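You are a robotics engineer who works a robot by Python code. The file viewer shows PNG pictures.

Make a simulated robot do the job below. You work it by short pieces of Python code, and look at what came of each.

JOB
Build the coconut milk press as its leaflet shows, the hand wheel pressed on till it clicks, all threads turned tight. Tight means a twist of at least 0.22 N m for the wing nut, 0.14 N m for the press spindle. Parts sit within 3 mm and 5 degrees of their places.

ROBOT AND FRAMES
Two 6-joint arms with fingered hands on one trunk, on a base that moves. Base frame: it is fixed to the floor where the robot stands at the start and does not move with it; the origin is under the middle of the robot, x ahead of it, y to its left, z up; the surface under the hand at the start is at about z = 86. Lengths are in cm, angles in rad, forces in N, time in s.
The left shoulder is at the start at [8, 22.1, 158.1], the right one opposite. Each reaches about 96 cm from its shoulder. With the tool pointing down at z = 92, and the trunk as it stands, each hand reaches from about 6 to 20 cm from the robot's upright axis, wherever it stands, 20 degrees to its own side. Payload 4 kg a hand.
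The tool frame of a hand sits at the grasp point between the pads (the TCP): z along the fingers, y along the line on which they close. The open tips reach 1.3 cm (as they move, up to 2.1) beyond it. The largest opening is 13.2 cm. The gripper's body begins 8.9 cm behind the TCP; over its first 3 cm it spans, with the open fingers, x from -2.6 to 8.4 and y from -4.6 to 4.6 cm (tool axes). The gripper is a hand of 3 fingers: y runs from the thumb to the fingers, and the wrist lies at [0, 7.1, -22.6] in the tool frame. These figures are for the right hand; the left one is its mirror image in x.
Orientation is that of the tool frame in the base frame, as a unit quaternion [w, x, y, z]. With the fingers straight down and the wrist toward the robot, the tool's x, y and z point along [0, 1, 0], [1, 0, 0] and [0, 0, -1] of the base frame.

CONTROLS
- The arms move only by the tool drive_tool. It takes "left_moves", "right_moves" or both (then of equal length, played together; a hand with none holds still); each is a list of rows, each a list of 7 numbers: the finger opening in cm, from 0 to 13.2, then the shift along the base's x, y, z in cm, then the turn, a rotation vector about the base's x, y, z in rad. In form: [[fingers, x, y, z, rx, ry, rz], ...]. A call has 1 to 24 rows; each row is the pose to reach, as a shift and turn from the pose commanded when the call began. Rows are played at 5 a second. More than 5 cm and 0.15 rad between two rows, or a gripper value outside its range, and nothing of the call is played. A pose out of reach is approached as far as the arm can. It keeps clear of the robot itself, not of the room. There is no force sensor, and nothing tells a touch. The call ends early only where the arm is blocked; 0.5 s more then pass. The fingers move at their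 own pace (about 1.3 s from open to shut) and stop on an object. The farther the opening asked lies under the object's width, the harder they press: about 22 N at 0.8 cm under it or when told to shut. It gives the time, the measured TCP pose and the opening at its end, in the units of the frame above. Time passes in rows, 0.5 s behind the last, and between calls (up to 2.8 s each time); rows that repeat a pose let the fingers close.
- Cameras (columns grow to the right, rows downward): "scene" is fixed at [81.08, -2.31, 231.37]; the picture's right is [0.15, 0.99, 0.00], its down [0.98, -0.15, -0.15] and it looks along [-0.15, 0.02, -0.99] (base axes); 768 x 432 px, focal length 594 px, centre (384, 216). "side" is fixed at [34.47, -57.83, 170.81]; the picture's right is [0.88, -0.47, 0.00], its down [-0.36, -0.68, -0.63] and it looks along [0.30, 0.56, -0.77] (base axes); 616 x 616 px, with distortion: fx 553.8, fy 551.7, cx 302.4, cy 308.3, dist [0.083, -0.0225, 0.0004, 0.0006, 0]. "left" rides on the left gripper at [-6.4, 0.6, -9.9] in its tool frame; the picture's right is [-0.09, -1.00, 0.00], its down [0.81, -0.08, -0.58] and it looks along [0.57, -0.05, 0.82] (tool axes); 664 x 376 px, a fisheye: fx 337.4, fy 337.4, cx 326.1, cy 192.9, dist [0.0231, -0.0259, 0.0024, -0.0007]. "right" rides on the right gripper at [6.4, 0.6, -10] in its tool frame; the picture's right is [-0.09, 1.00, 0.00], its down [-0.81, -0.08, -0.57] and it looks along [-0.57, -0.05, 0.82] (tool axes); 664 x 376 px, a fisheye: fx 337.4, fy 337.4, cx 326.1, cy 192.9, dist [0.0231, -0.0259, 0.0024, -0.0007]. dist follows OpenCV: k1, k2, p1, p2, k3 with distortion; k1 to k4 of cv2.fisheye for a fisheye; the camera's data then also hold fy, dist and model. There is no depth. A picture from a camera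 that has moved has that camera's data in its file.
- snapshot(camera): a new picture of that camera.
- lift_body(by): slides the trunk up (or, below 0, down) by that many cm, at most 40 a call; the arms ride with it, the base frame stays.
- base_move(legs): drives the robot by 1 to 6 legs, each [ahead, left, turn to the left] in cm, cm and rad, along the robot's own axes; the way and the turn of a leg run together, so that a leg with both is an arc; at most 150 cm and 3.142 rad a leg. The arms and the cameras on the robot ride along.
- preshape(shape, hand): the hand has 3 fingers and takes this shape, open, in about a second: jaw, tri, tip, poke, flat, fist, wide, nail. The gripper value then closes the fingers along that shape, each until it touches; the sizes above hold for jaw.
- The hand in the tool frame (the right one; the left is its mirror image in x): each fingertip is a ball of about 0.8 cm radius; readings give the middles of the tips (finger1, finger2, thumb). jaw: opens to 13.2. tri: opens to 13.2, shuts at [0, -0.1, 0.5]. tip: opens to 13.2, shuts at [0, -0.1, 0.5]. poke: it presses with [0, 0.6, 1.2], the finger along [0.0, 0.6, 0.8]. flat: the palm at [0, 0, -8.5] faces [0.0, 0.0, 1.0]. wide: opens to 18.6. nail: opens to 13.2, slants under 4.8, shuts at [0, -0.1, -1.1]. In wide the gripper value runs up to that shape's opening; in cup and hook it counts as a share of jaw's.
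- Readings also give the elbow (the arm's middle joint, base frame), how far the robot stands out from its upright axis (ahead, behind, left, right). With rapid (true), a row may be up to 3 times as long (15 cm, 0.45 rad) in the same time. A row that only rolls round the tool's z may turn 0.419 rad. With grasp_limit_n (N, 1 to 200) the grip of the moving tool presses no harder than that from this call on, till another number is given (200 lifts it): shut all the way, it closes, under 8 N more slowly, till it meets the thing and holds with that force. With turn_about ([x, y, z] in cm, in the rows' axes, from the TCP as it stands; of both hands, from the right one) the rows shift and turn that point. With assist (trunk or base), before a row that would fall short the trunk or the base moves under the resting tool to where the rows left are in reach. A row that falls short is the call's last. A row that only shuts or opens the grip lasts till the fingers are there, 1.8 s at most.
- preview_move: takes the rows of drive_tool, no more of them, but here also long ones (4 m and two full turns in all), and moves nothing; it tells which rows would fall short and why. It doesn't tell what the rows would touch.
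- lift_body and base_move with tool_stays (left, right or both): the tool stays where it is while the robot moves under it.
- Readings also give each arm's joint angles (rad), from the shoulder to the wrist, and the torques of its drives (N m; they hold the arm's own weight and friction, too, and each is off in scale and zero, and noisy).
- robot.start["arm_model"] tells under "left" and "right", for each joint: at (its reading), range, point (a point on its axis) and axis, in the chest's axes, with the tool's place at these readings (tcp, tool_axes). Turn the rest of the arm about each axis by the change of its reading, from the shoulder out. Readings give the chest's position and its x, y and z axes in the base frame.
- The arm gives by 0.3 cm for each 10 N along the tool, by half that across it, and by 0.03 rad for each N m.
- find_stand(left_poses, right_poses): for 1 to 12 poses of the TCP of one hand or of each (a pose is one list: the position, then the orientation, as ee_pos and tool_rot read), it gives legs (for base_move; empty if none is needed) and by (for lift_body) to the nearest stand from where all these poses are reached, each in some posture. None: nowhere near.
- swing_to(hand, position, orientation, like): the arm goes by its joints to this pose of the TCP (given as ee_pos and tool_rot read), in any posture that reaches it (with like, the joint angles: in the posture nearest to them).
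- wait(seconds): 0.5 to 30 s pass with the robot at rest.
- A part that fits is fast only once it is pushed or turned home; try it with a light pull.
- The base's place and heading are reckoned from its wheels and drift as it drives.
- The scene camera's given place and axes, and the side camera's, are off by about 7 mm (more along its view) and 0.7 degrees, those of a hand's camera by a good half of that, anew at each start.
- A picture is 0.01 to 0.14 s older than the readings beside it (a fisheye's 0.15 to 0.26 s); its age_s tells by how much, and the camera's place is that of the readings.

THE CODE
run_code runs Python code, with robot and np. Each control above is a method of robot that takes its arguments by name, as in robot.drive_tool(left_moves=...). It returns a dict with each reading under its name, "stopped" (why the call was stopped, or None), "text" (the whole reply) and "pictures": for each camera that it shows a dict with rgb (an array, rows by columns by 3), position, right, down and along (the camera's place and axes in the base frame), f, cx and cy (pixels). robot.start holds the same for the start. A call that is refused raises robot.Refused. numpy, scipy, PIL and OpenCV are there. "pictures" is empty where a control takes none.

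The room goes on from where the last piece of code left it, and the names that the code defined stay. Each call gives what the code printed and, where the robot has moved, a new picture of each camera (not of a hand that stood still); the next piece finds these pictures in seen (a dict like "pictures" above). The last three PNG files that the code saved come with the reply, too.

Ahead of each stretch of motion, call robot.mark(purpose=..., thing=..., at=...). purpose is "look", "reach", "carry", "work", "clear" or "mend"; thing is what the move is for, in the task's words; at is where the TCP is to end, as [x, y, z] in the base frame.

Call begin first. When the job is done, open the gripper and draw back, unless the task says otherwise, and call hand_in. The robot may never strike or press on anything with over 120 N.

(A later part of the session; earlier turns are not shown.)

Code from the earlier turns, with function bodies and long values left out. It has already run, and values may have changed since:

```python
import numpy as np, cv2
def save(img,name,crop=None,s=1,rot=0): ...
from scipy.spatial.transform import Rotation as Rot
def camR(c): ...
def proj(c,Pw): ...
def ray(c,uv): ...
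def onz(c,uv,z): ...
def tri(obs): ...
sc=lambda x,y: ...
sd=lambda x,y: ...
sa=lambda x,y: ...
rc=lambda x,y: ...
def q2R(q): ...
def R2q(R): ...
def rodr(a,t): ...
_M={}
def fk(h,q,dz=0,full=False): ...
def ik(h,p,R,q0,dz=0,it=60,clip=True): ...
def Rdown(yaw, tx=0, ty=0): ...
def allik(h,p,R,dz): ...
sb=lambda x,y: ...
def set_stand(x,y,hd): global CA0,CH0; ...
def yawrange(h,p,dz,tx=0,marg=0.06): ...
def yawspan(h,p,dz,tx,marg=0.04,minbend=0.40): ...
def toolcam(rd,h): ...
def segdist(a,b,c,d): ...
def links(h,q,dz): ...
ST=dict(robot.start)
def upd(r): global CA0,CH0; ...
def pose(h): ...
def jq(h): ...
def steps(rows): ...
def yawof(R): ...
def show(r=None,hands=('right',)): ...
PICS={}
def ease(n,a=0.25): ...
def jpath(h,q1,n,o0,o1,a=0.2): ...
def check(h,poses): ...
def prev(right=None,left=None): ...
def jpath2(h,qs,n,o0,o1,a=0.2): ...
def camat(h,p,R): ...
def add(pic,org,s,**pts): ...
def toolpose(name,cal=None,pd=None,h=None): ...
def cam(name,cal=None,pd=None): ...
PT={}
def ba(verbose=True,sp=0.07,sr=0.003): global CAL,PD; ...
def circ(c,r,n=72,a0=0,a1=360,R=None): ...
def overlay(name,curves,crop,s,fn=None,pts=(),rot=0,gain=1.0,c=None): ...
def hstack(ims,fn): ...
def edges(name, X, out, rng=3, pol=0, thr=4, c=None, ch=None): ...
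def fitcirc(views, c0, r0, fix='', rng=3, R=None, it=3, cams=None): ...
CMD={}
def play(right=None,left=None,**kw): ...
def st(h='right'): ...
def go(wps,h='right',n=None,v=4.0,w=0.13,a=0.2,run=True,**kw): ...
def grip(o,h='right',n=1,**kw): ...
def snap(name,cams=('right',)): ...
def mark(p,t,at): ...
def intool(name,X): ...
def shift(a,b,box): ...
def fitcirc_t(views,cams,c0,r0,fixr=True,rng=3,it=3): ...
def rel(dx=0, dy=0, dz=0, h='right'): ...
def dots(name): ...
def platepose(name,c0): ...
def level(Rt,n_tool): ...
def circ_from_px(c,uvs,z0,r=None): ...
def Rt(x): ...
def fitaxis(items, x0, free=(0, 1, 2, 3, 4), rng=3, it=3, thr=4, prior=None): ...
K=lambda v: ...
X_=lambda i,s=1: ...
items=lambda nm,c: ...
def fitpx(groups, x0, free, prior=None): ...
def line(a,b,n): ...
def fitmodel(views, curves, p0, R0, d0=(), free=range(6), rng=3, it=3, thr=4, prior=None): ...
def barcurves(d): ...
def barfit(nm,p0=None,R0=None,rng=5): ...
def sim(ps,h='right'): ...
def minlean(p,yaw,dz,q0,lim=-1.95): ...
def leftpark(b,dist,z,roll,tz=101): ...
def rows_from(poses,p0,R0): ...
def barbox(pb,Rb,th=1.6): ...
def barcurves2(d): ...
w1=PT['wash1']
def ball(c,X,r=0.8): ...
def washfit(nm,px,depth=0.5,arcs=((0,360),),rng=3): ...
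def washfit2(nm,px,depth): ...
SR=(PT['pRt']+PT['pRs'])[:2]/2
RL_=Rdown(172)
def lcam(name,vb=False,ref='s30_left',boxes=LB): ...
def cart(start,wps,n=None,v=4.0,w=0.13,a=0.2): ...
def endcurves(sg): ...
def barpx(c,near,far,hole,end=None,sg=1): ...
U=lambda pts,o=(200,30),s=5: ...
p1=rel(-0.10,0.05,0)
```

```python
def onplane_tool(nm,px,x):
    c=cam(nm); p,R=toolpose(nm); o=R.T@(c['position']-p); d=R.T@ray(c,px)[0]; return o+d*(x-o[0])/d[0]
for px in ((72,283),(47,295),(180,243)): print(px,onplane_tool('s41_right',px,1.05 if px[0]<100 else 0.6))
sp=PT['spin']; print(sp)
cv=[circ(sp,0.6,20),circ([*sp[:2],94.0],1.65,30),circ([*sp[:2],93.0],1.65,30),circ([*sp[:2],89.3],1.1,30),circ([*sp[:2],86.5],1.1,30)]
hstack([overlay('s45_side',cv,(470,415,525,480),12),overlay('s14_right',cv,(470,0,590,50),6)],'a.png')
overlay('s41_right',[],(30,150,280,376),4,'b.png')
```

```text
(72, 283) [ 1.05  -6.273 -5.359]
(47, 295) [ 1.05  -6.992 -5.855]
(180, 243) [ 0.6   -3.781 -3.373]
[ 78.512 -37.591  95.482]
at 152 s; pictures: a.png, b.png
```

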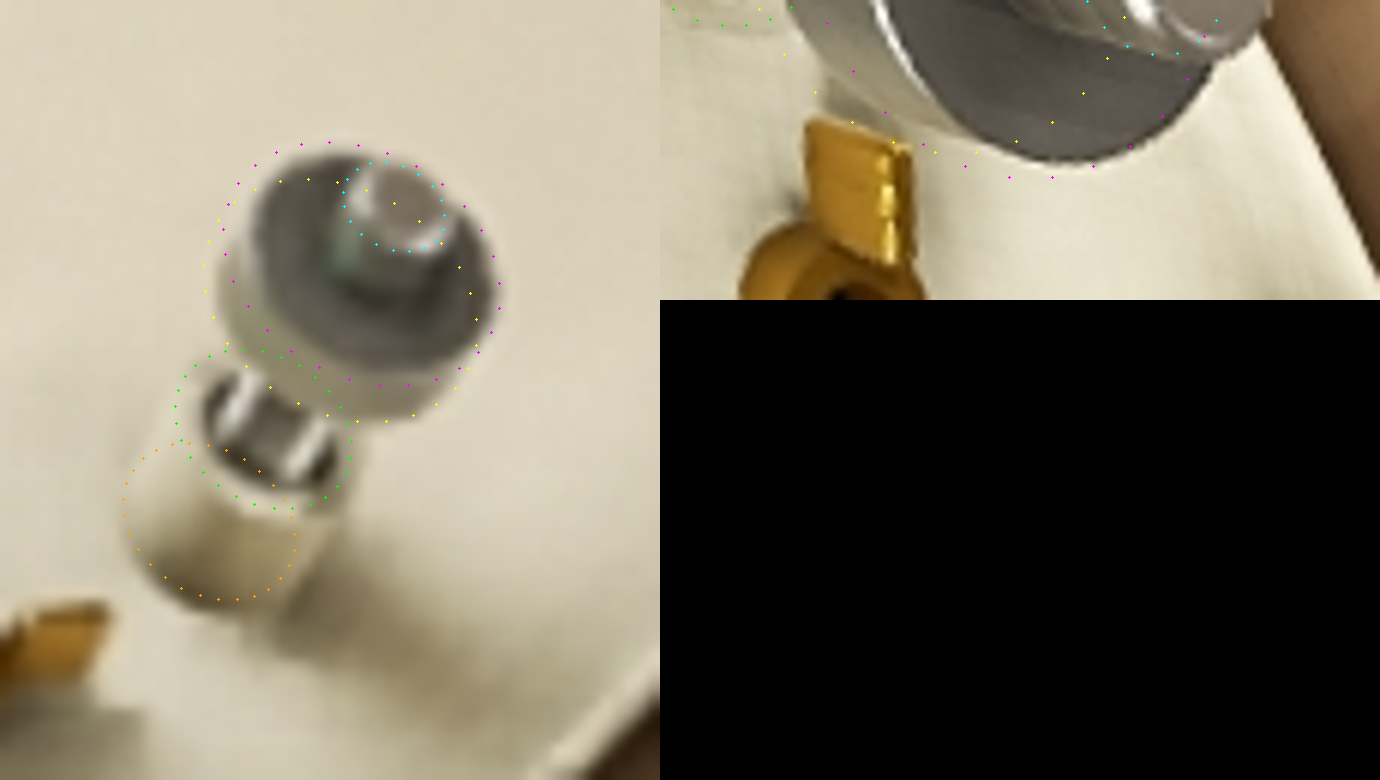

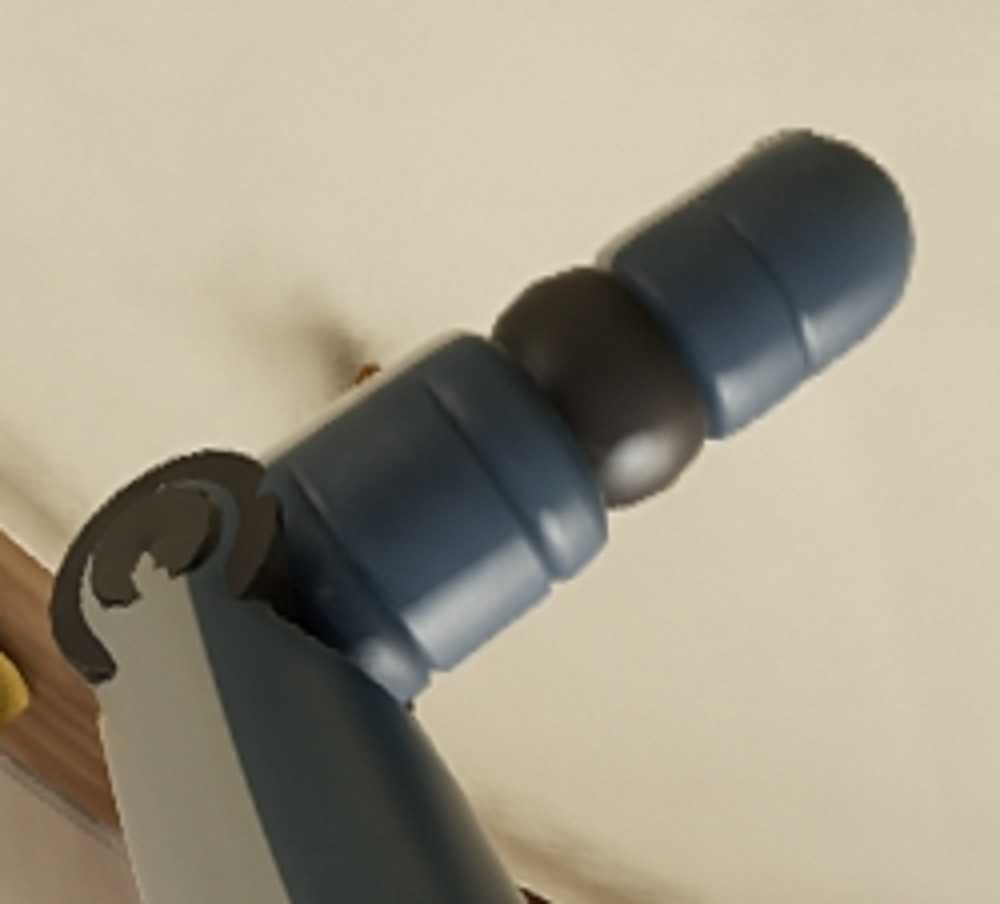

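```python
snap('s48',['scene','side','left','right'])
print(CMD['right'][0],yawof(CMD['right'][1]),CMD['right'][2])
from PIL import Image
Image.fromarray(PICS['s48_right']['rgb']).resize((1328,752),Image.LANCZOS).save('a.png')
Image.fromarray(PICS['s48_left']['rgb']).resize((1328,752),Image.LANCZOS).save('b.png')
Image.fromarray(PICS['s48_side']['rgb']).resize((1232,1232),Image.LANCZOS).save('c.png')
```

```text
[ 56.176  31.402 104.25 ] 172.0 0
at 152 s; pictures: a.png, b.png, c.png
```

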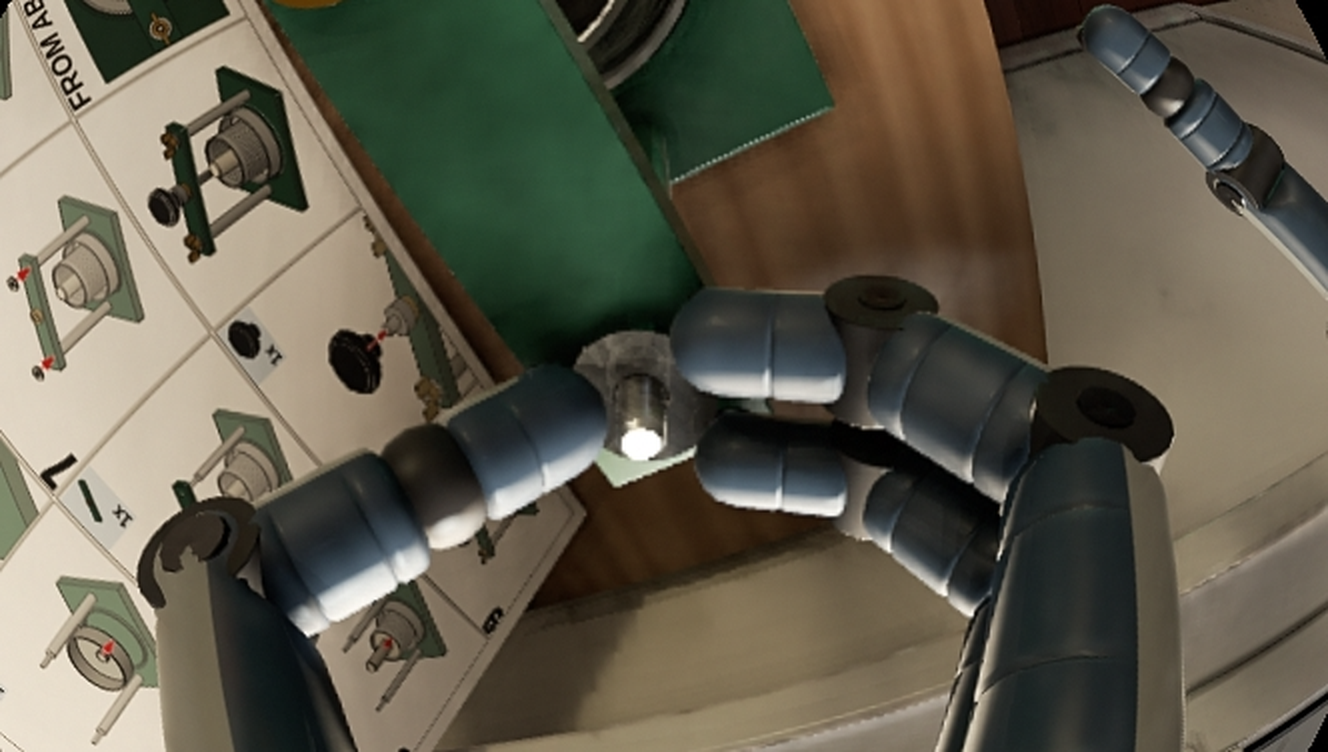

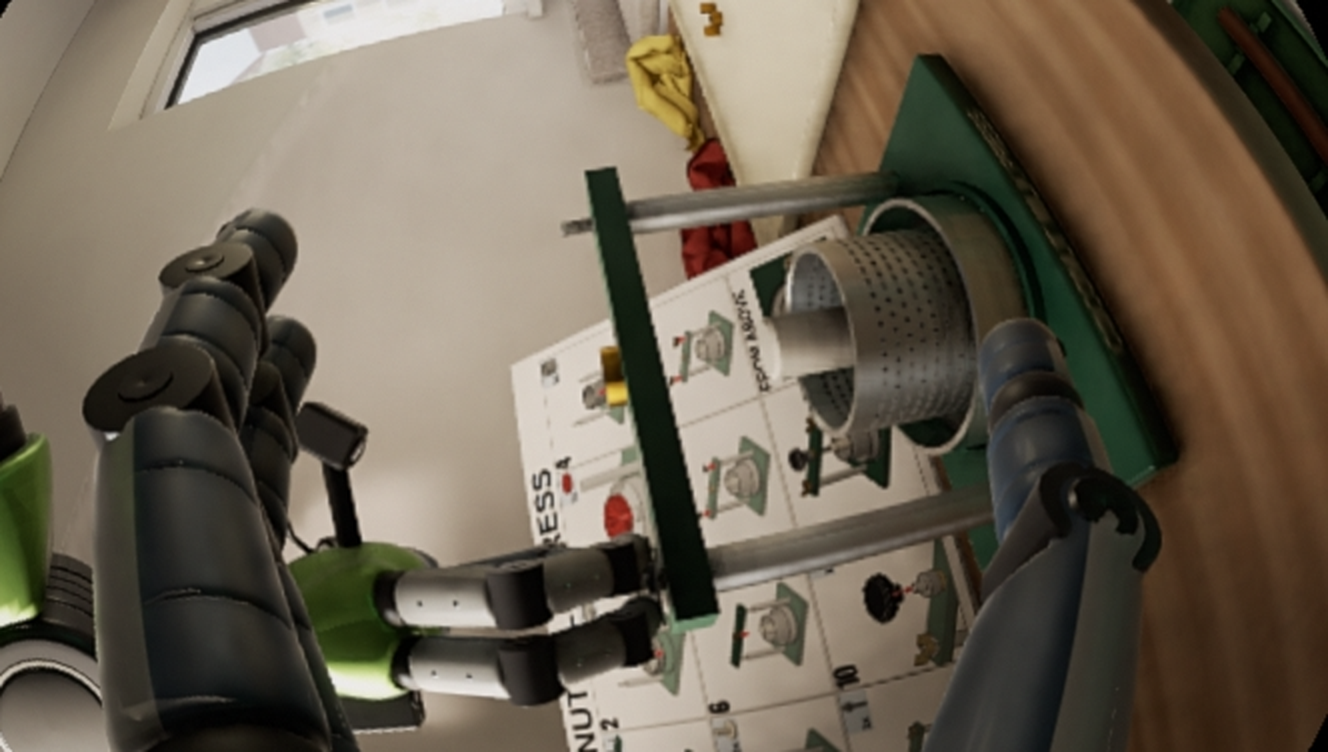

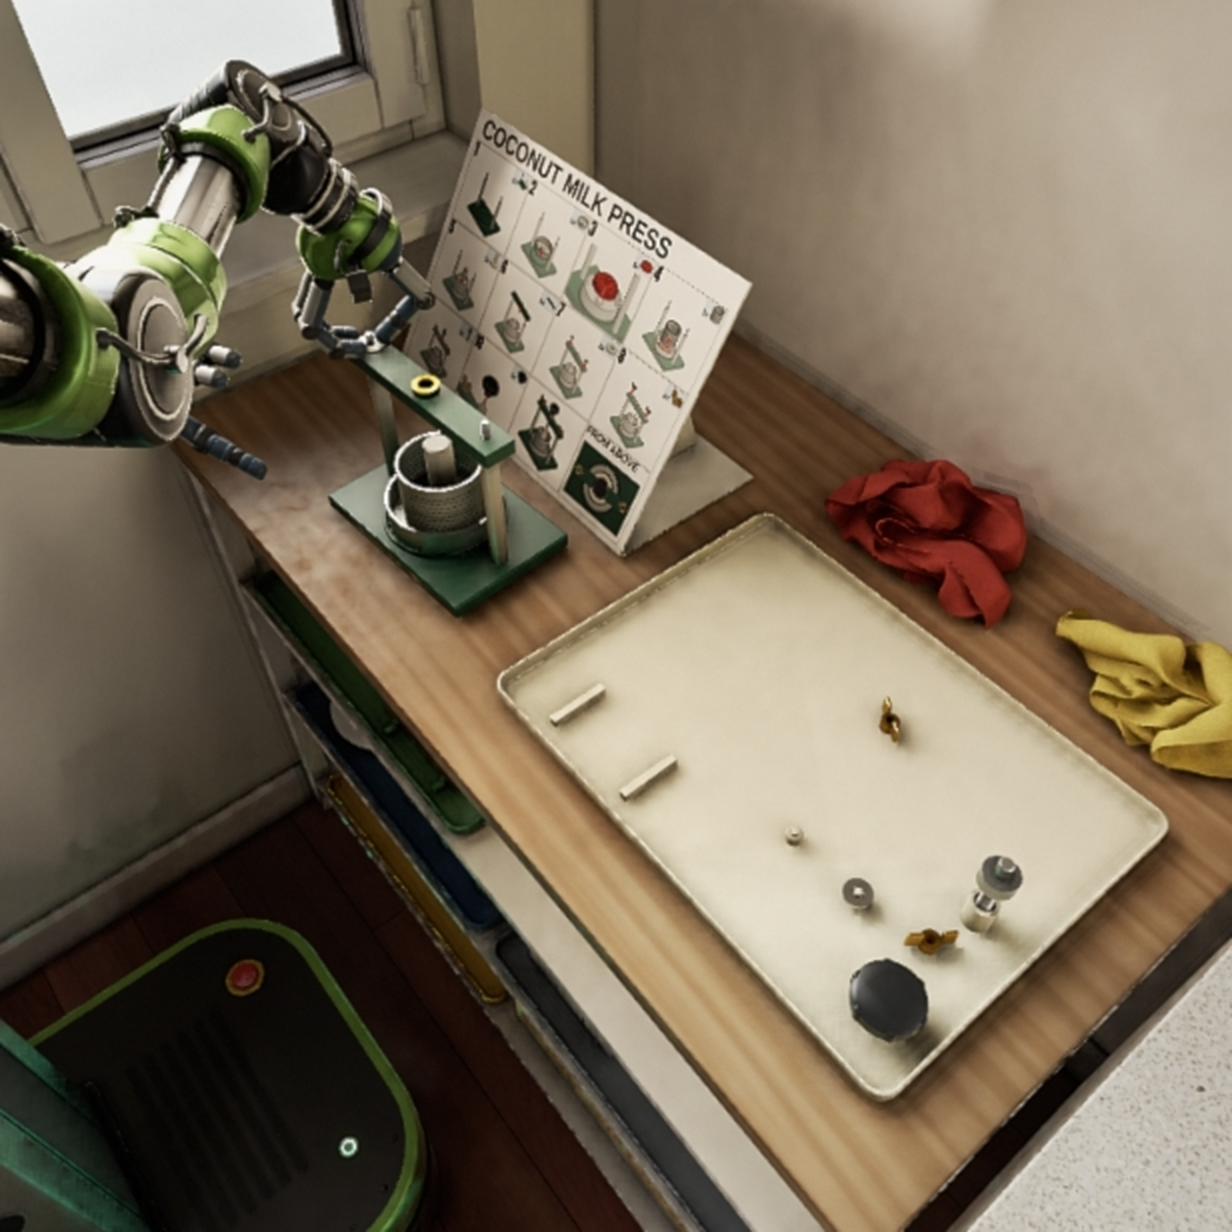

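```python
print(jq('right'))
print(w1)
print({k:np.round(v,2) for k,v in PT.items()})
```

```text
[-0.862  0.661  0.     0.906 -0.658 -1.33  -1.857]
[ 71.103 -31.901  87.819]
{'bFL': array([62.99, 35.52, 87.94]), 'bFR': array([68.55, 14.6 , 87.85]), 'bNL': array([48.76, 31.77, 87.81]), 'bNR': array([54.35, 10.81, 87.83]), 'boss': array([ 72.66, -14.46,  87.01]), 'brass': array([ 89.34, -23.27,  88.86]), 'faBL': array([71.27, 20.87, 87.76]), 'faBR': array([72.97, 12.03, 87.82]), 'faTL': array([74.25, 21.47, 93.08]), 'faTR': array([75.99, 12.55, 93.09]), 'holeL': array([ 87.6 , -14.69,  88.07]), 'holeR': array([ 91.14, -31.9 ,  87.98]), 'lBL': array([64.56, 51.45, 86.92]), 'lTL': array([ 79.41,  54.72, 112.33]), 'lTR': array([ 87.34,  13.35, 112.56]), 'pLs': array([ 56.34,  31.66, 102.79]), 'pLt': array([ 56.37,  31.68, 105.92]), 'pRs': array([ 60.83,  14.77, 102.74]), 'pRt': array([ 60.81,  14.65, 106.  ]), 'pist': array([85.73, -6.55, 94.74]), 'spin': array([ 78.51, -37.59,  95.48]), 'stand': array([91.32, 14.2 , 86.32]), 'w1f': array([ 64.66, -13.7 ,  87.07]), 'w1n': array([ 58.86, -14.93,  87.17]), 'wash1': array([ 71.1 , -31.9 ,  87.82]), 'wash2': array([ 69.79, -25.05,  87.8 ]), 'wing1': array([ 73.72, -37.66,  87.46]), 'wing2': array([ 83.88, -19.67,  87.62]), 'knob': array([69.29, -0.98, 88.65]), 'w2f': array([62.76, -3.96, 87.19]), 'w2n': array([56.99, -5.03, 87.12]), 'cLf': array([ 88.83, -12.41,  87.99]), 'cLn': array([ 85.59, -13.14,  87.98])}
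at 152 s; pictures: none, as the robot has not moved
```

```python
RW2=Rdown(122)
p0=CMD['right'][0].copy()
W1=np.array([71.08,-31.92,87.78])
wps=[(p0+[0,0,3.0],RL_,3.4),(np.array([58.5,24,110.5]),Rdown(166),3.5),(np.array([64,2,108]),Rdown(145),3.6),(np.array([69.5,-24,97]),Rdown(126),3.6),(np.array([W1[0],W1[1],90.3]),RW2,3.6)]
CMD['right'][2]
ps=cart((p0,RL_,3.4),wps)
print(len(ps)); print(sim(ps)[::2].round(2))
print(_M['right']['rng'])
```

```text
23
[[-0.87  0.65  0.93 -0.66 -1.34 -1.87  0.  ]
 [-0.86  0.65  1.03 -0.65 -1.42 -1.92  0.  ]
 [-0.78  0.52  1.32 -0.64 -1.55 -2.02  0.  ]
 [-0.67  0.41  1.48 -0.65 -1.61 -2.04  0.  ]
 [-0.54  0.32  1.6  -0.65 -1.62 -2.06  0.  ]
 [-0.39  0.25  1.66 -0.64 -1.61 -2.07  0.  ]
 [-0.24  0.19  1.67 -0.62 -1.54 -2.09  0.  ]
 [-0.07  0.17  1.61 -0.6  -1.43 -2.1   0.  ]
 [ 0.08  0.18  1.49 -0.6  -1.3  -2.09  0.  ]
 [ 0.21  0.23  1.3  -0.6  -1.16 -2.06  0.  ]
 [ 0.29  0.29  1.11 -0.63 -1.03 -2.01  0.  ]
 [ 0.32  0.32  1.04 -0.64 -0.98 -1.99  0.01]]
[[-1.867  1.867]
 [-1.152  2.164]
 [ 0.     0.   ]
 [ 0.035  2.566]
 [-2.862  2.862]
 [-2.007  2.007]
 [-3.002  3.002]]
at 152 s; pictures: none, as the robot has not moved
```

```python
mark('clear','washer',p0+[0,0,3])
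play(right=[(p0+[0,0,0.05],RL_,3.3)]); st()
mark('reach','washer',[W1[0],W1[1],90.3])
r=go(wps)
print(ST['right_fingertips'])
```

```text
t 153.5 right [ 56.37  31.45 104.38] yaw 171.8 err [0.19 0.05 0.08] [ 3.  8. -3.] open 3.28 q [-0.86  0.66  0.91 -0.66 -1.33 -1.86] chest 158.45
t 159.0 right [ 71.34 -32.21  90.33] yaw 121.8 err [ 0.26 -0.29  0.03] [ 7.  4. -4.] open 3.5 q [ 0.32  0.33  1.03 -0.63 -0.98 -2.  ] chest 158.38
[[1.15, 2.6, -1.13], [-1.24, 2.51, -1.03], [-0.01, -2.59, -1.24]]
at 159 s; pictures: scene, right, side
```

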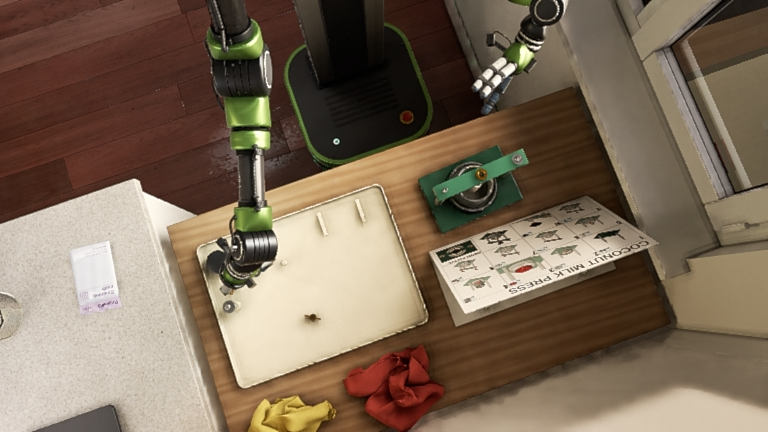

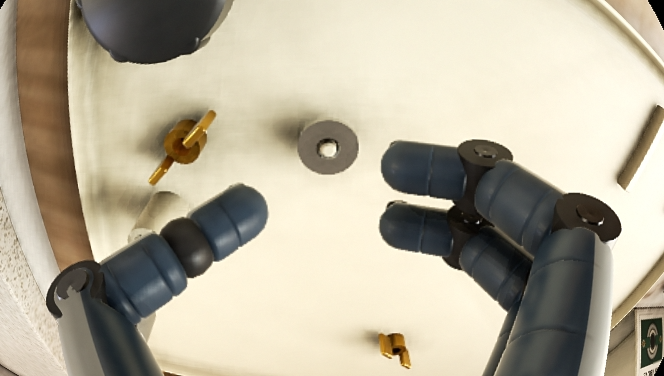

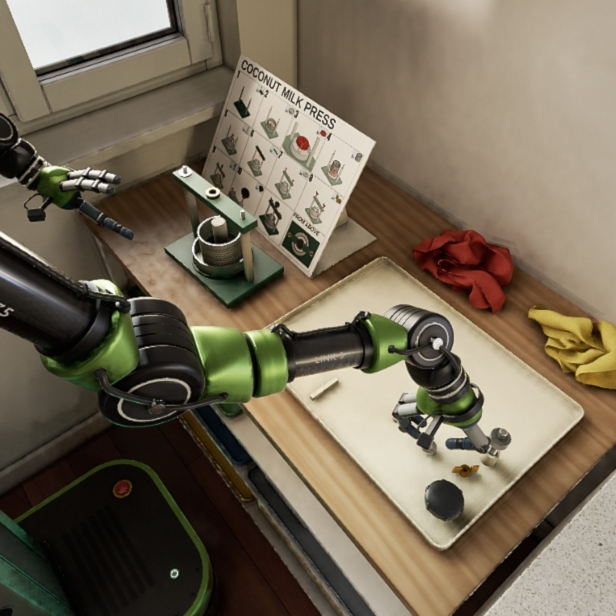

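```python
snap('s49',['right','left','side'])
g,o=washfit2('s49_right',(328,147),2.55)
print(g)
overlay('s49_right',[circ(g[:3],1.243),circ(g[:3],0.45)],(260,90,420,230),6,'a.png')
save(PICS['s49_left']['rgb'],'b.png',(240,70,380,340),5,-90)
save(PICS['s49_right']['rgb'],'c.png',(40,0,300,260),4)
```

```text
s49_right washer top in tool [-0.046  0.202  2.605] (0.31, [20, 3, 16, 29])
[ 71.262 -31.995  87.727   0.      0.   ]
at 159 s; pictures: a.png, b.png, c.png
```

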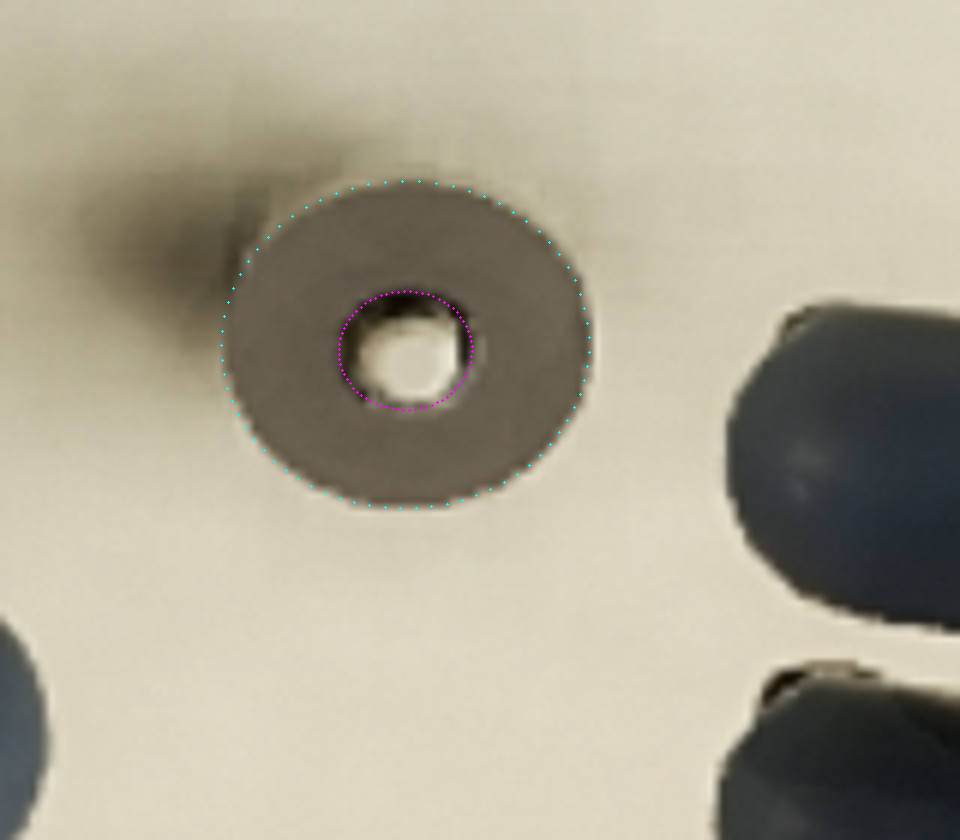

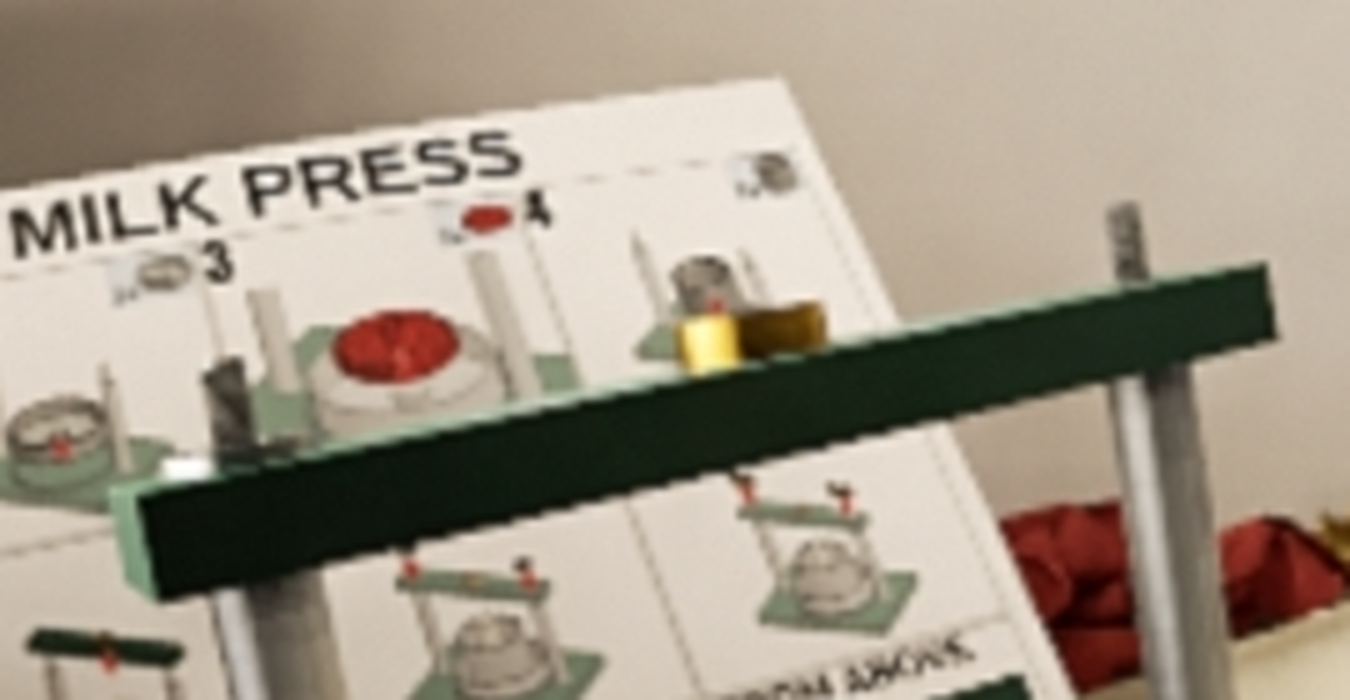

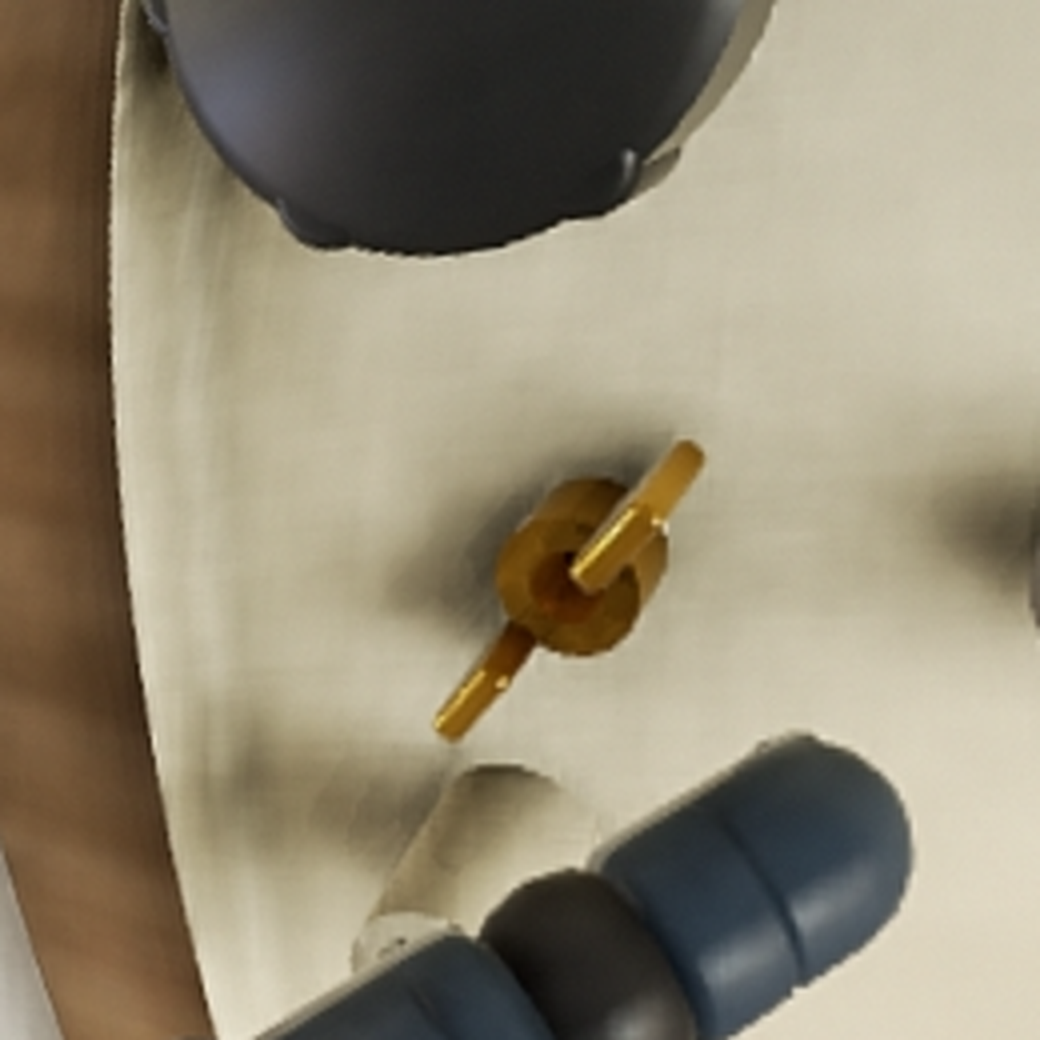

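```python
pg=rel(0.0,0.1,-3.15)
mark('reach','washer',pg)
r=go([(pg,RW2,3.6)],n=5)
```

```text
t 160.6 right [ 71.08 -31.88  87.05] yaw 121.8 err [ 0.05 -0.04 -0.1 ] [ 7.  4. -4.] open 3.5 q [ 0.31  0.37  0.87 -0.69 -0.89 -1.9 ] chest 158.38
at 161 s; pictures: scene, right, side
```

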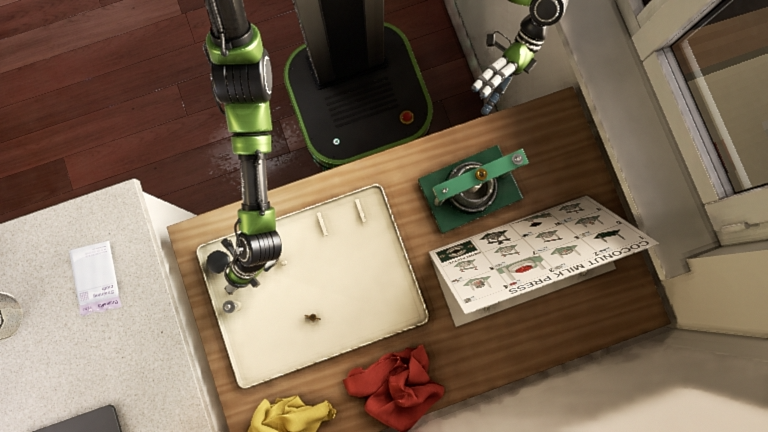

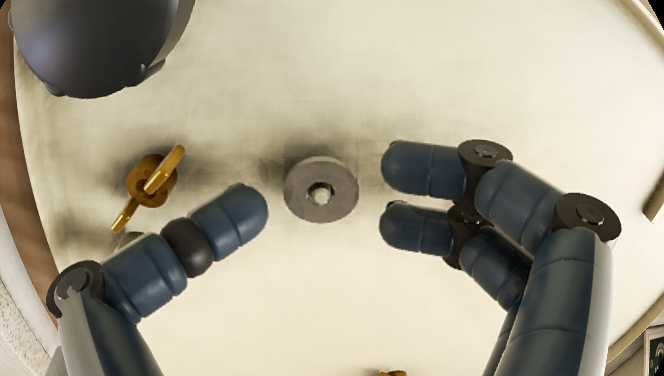

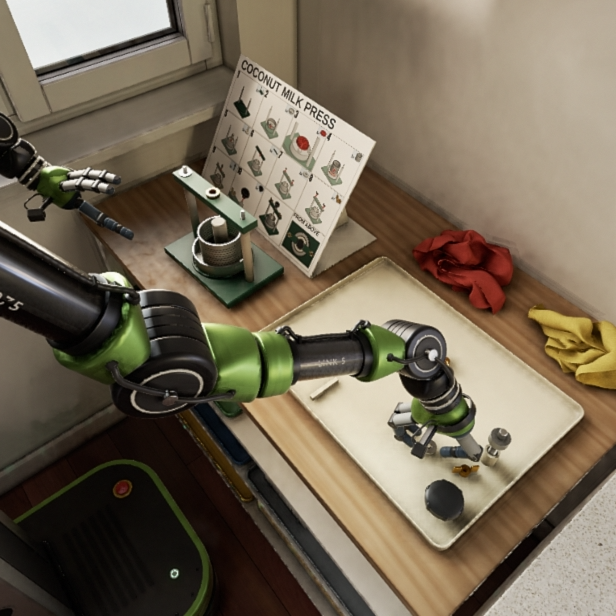

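```python
snap('s50',['right','side'])
c=cam('s50_right');p,R=toolpose('s50_right')
px=proj(c,p+R@np.array([0,0.1,-0.55]))[0];print(px)
g,o=washfit2('s50_right',px,-0.55)
overlay('s50_right',[circ(g[:3],1.243),circ(g[:3],0.45)],(240,130,420,270),6,'a.png')
```

```text
[325.116 191.68 ]
s50_right washer top in tool [-0.059 -0.032 -0.576] (0.23, [20, 17, 11, 30])
at 161 s; pictures: a.png
```

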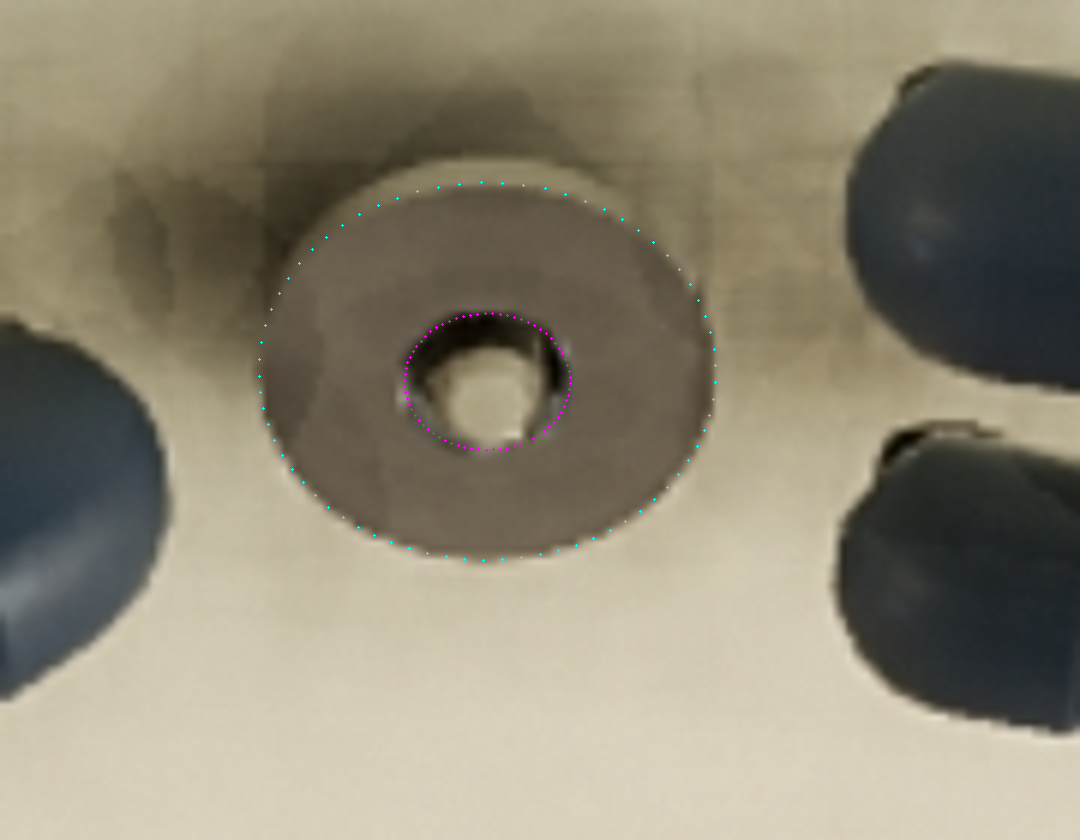

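```python
grip(0,n=2,grasp_limit_n=5)
mark('carry','washer',[SR[0],SR[1],107.0])
p=CMD['right'][0].copy()
r=play(right=[(p+[0,0,0.6],RW2,0),(p+[0,0,1.4],RW2,0),(p+[0,0,2.2],RW2,0)]); st(); print(ST['right_fingertips'])
```

```text
t 162.5 right [ 71.09 -31.89  87.1 ] yaw 121.8 err [ 0.06 -0.05 -0.05] [10.  3. -4.] open 1.21 q [ 0.31  0.37  0.87 -0.69 -0.89 -1.9 ] chest 158.38
tips [[1.2, 1.35, -1.07], [-1.24, 1.38, -1.09], [0.0, -1.54, -1.25]]
t 163.6 right [ 70.96 -31.97  89.39] yaw 121.8 err [-0.07 -0.13  0.04] [10.  3. -4.] open 1.2 q [ 0.32  0.33  1.   -0.65 -0.96 -1.97] chest 158.38
[[1.2, 1.35, -1.07], [-1.22, 1.28, -1.16], [0.03, -1.51, -1.27]]
at 164 s; pictures: scene, right, side
```

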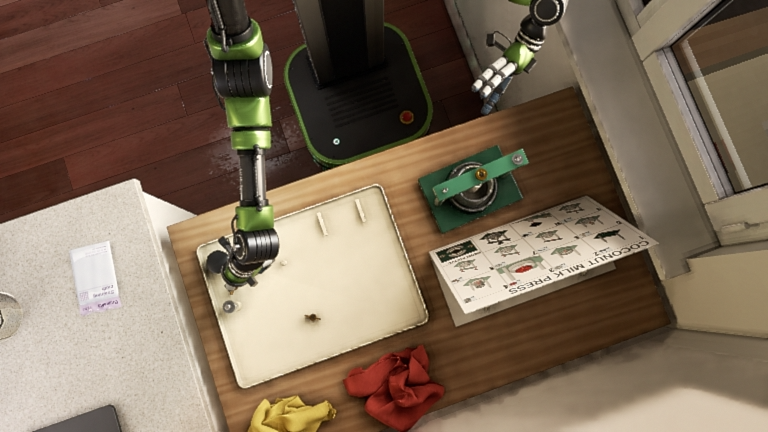

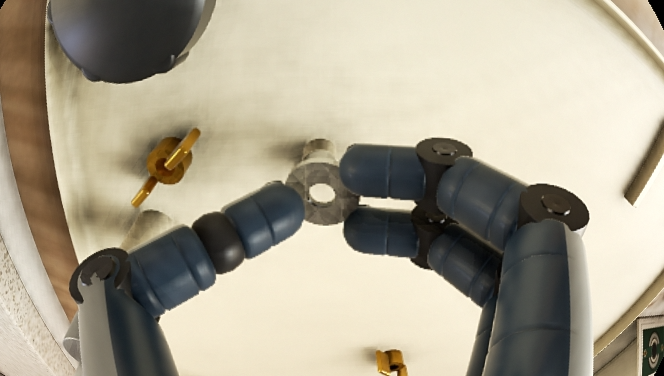

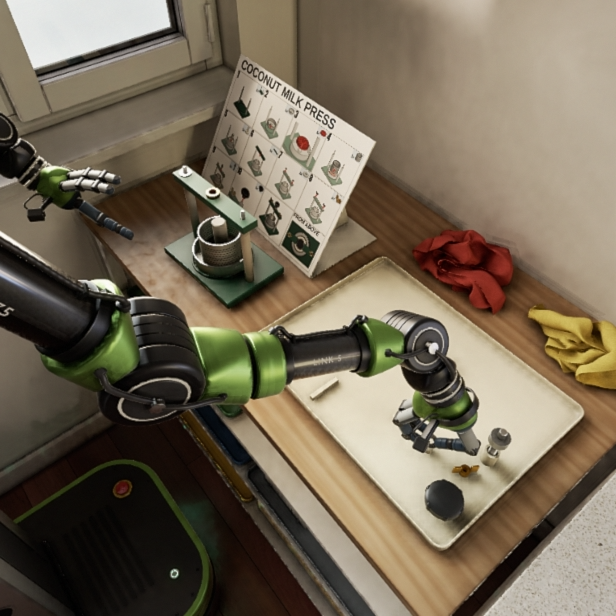

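```python
snap('s51',['right','side'])
g,o=washfit2('s51_right',(322,192),-0.55)
overlay('s51_right',[circ(g[:3],1.243),circ(g[:3],0.45)],(240,130,420,270),6,'a.png')
```

```text
s51_right washer top in tool [ 0.358  0.106 -1.178] (0.47, [13, 4, 15, 9])
at 164 s; pictures: a.png
```

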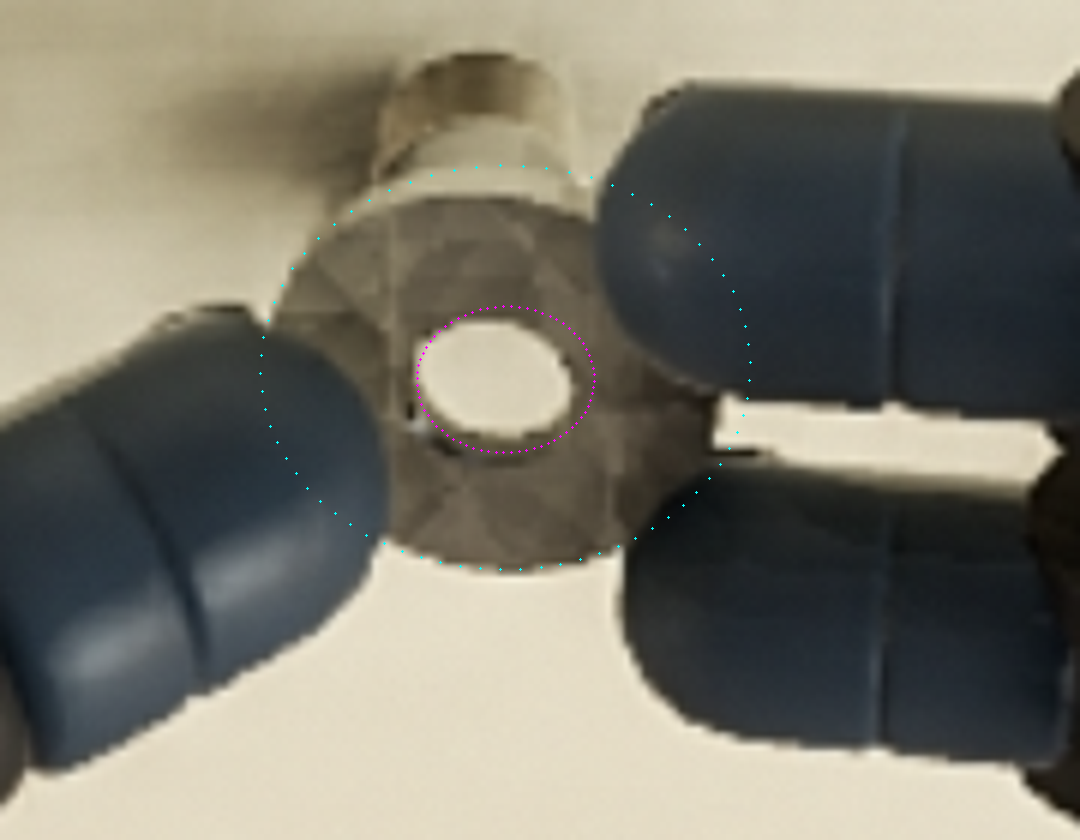

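```python
def tcirc(nm,o,r,n=None,N=72):
    p,R=toolpose(nm); a=np.linspace(0,2*np.pi,N,endpoint=False)
    P=np.c_[r*np.cos(a),r*np.sin(a),0*a]
    if n is not None: P=P@Rot.from_rotvec(n).as_matrix().T
    return p+(P+o)@R.T
o=np.array([-0.17,-0.06,-0.55])
ims=[]
for nm in ['s51_right','s45_right','s44_right']:
    if nm in PICS: ims.append(overlay(nm,[tcirc(nm,o,1.243),tcirc(nm,o,0.45),tcirc(nm,o+[0,0,0.27],0.45),tcirc(nm,o+[0,0,0.27],1.243)],(275,145,370,240),6,gain=1.3))
hstack(ims,'a.png')
```

```text
at 164 s; pictures: a.png
```

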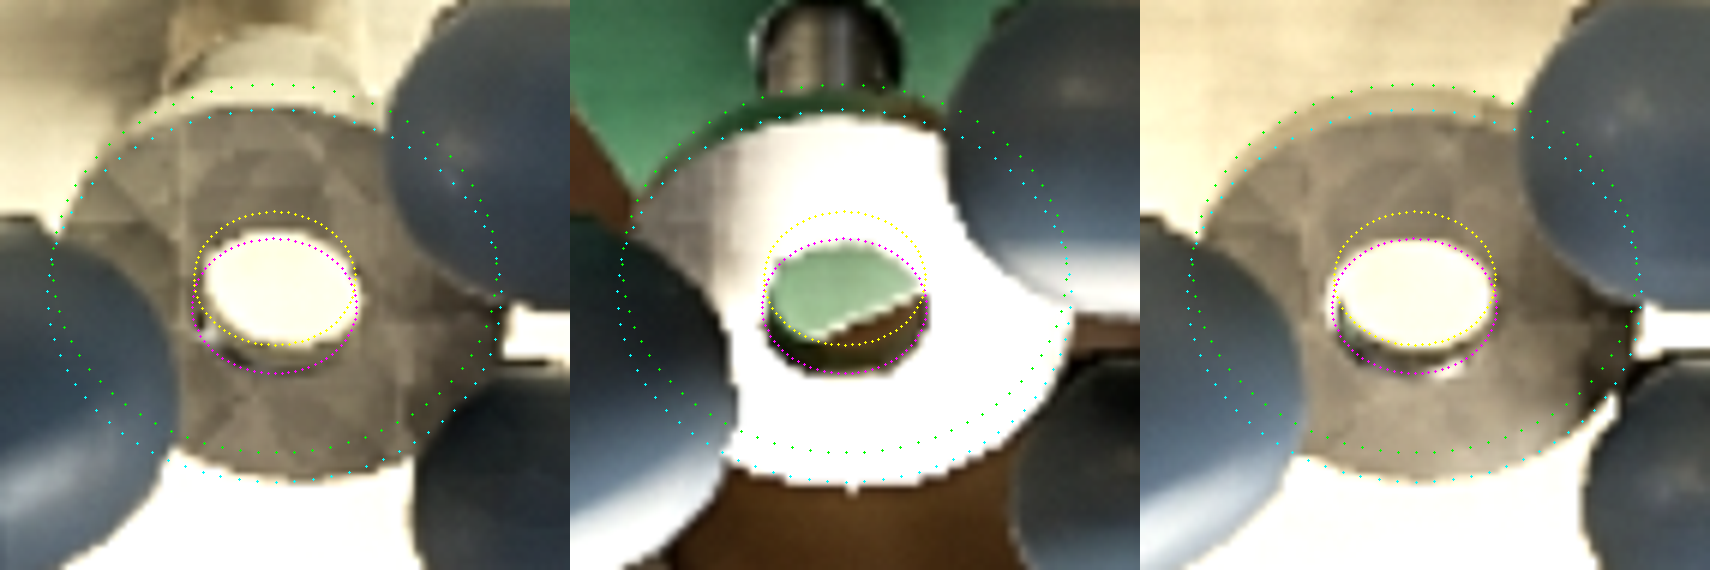

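```python
from scipy.optimize import least_squares
nm='s51_right'; c=cam(nm)
top=np.array([(78,212),(110,170),(150,135),(200,116),(250,110),(310,112),(370,128),(185,455),(230,472),(290,483),(350,478),(405,460),(505,315),(503,350)])/6+[275,145]
bot=np.array([(130,135),(165,105),(210,90),(260,86),(320,92)])/6+[275,145]
htop=np.array([(205,265),(235,240),(275,230),(315,238),(345,262),(230,368),(275,376),(320,368)])/6+[275,145]
hbot=np.array([(215,315),(245,337),(290,347),(335,338),(355,310)])/6+[275,145]
def res(x):
    o=x[:3]; n=np.array([x[3],x[4],0]); dn=Rot.from_rotvec(n).as_matrix()[:,2]*0.27; out=[]
    for P,oo,r in [(top,o,1.243),(bot,o+dn,1.243),(htop,o,0.455),(hbot,o+dn,0.455)]:
        uv=proj(c,tcirc(nm,oo,r,n,720)); out+=list(np.linalg.norm(P[:,None]-uv[None],axis=2).min(1))
    return np.array(out)
f=least_squares(res,[-0.17,-0.06,-0.55,0.1,0],diff_step=None,x_scale=0.1)
print(f.x,np.degrees(f.x[3:]),np.sqrt((f.fun**2).mean()))
o=f.x[:3]; n=np.array([f.x[3],f.x[4],0]); dn=Rot.from_rotvec(n).as_matrix()[:,2]*0.27
overlay(nm,[tcirc(nm,o,1.243,n),tcirc(nm,o,0.45,n),tcirc(nm,o+dn,0.45,n),tcirc(nm,o+dn,1.243,n)],(275,145,370,240),9,'a.png',gain=1.3)
```

```text
[-0.239 -0.037 -0.442 -0.092 -0.04 ] [-5.298 -2.298] 0.5653977527769047
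at 164 s; pictures: a.png
```

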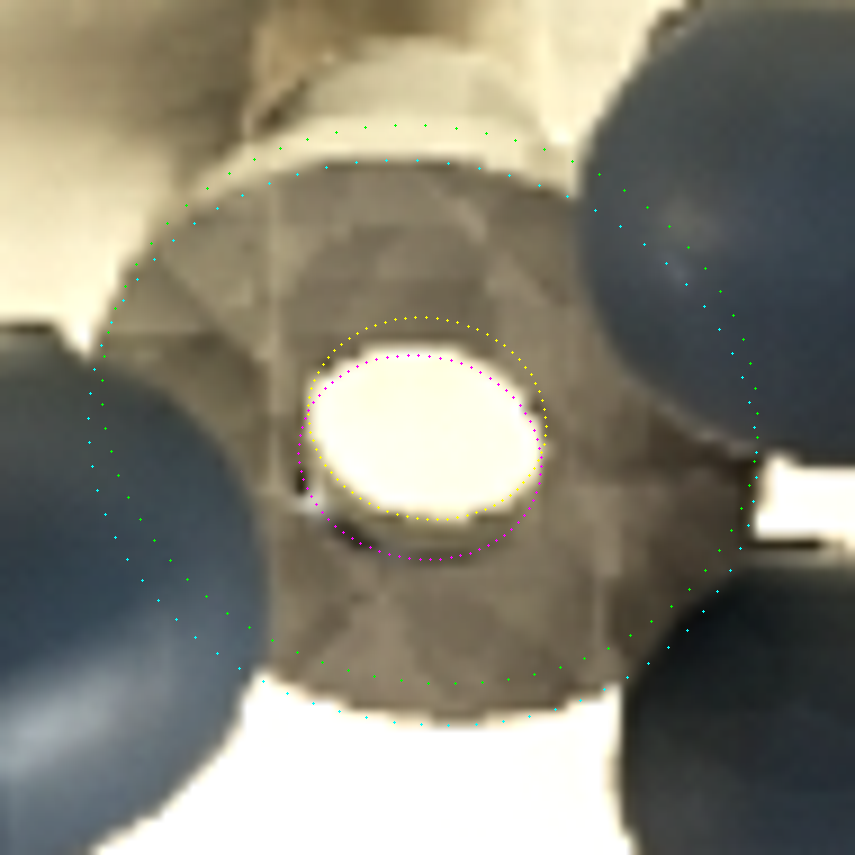

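```python
RR_=Rdown(132)
ph=np.array([60.58,14.54,106.4])
p=CMD['right'][0].copy()
wps=[(p+[-0.5,1.5,4.5],RW2,0),(np.array([67,-17,103]),Rdown(124),0),(np.array([62,7,110]),Rdown(130),0),(ph+[0,0,2.2],RR_,0),(ph,RR_,0,0.4)]
ps=go(wps,run=False,v=3.6); print(len(ps),sim(ps)[-1].round(2))
mark('carry','washer',ph)
r=go(wps,v=3.6)
```

```text
21 [-0.64  0.45  1.31 -0.71 -1.79 -1.62  0.  ]
t 168.5 right [ 60.72  14.6  106.62] yaw 131.8 err [0.14 0.06 0.22] [ 3.  3. -3.] open 1.21 q [-0.64  0.44  1.33 -0.71 -1.79 -1.62] chest 158.32
at 169 s; pictures: scene, right, side
```

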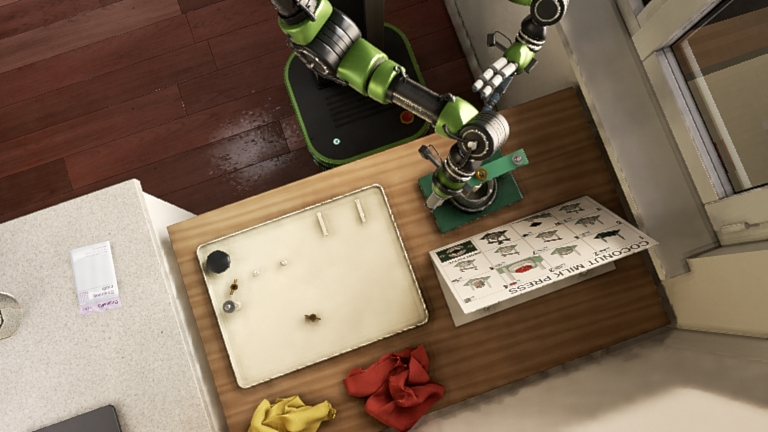

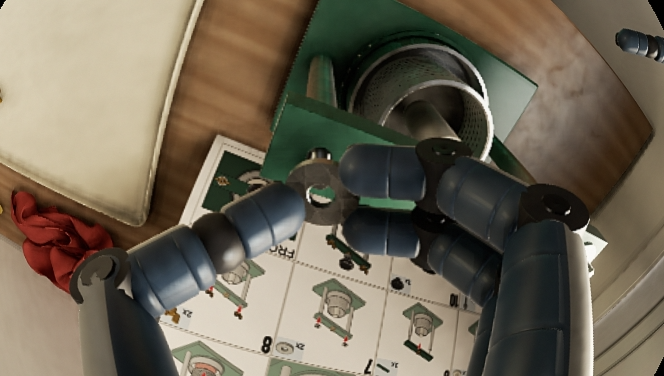

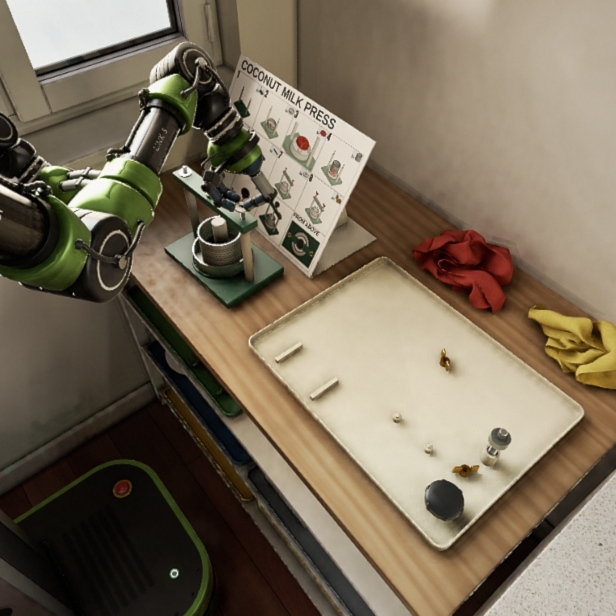

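```python
snap('s52',['right','left'])
nm='s52_right'
S=np.array([SR[0],SR[1],105.95])
o=np.array([-0.17,-0.05,-0.55])
overlay(nm,[tcirc(nm,o,1.243),tcirc(nm,o,0.45),circ(S,0.38),circ(S-[0,0,1.6],0.38),circ(S-[0,0,1.6],0.5)],(260,120,390,250),7,'a.png',gain=1.2)
print(intool(nm,S))
save(PICS['s52_left']['rgb'],'b.png',(240,60,320,170),9,-90)
```

```text
[-0.146  0.012  0.67 ]
at 169 s; pictures: a.png, b.png
```

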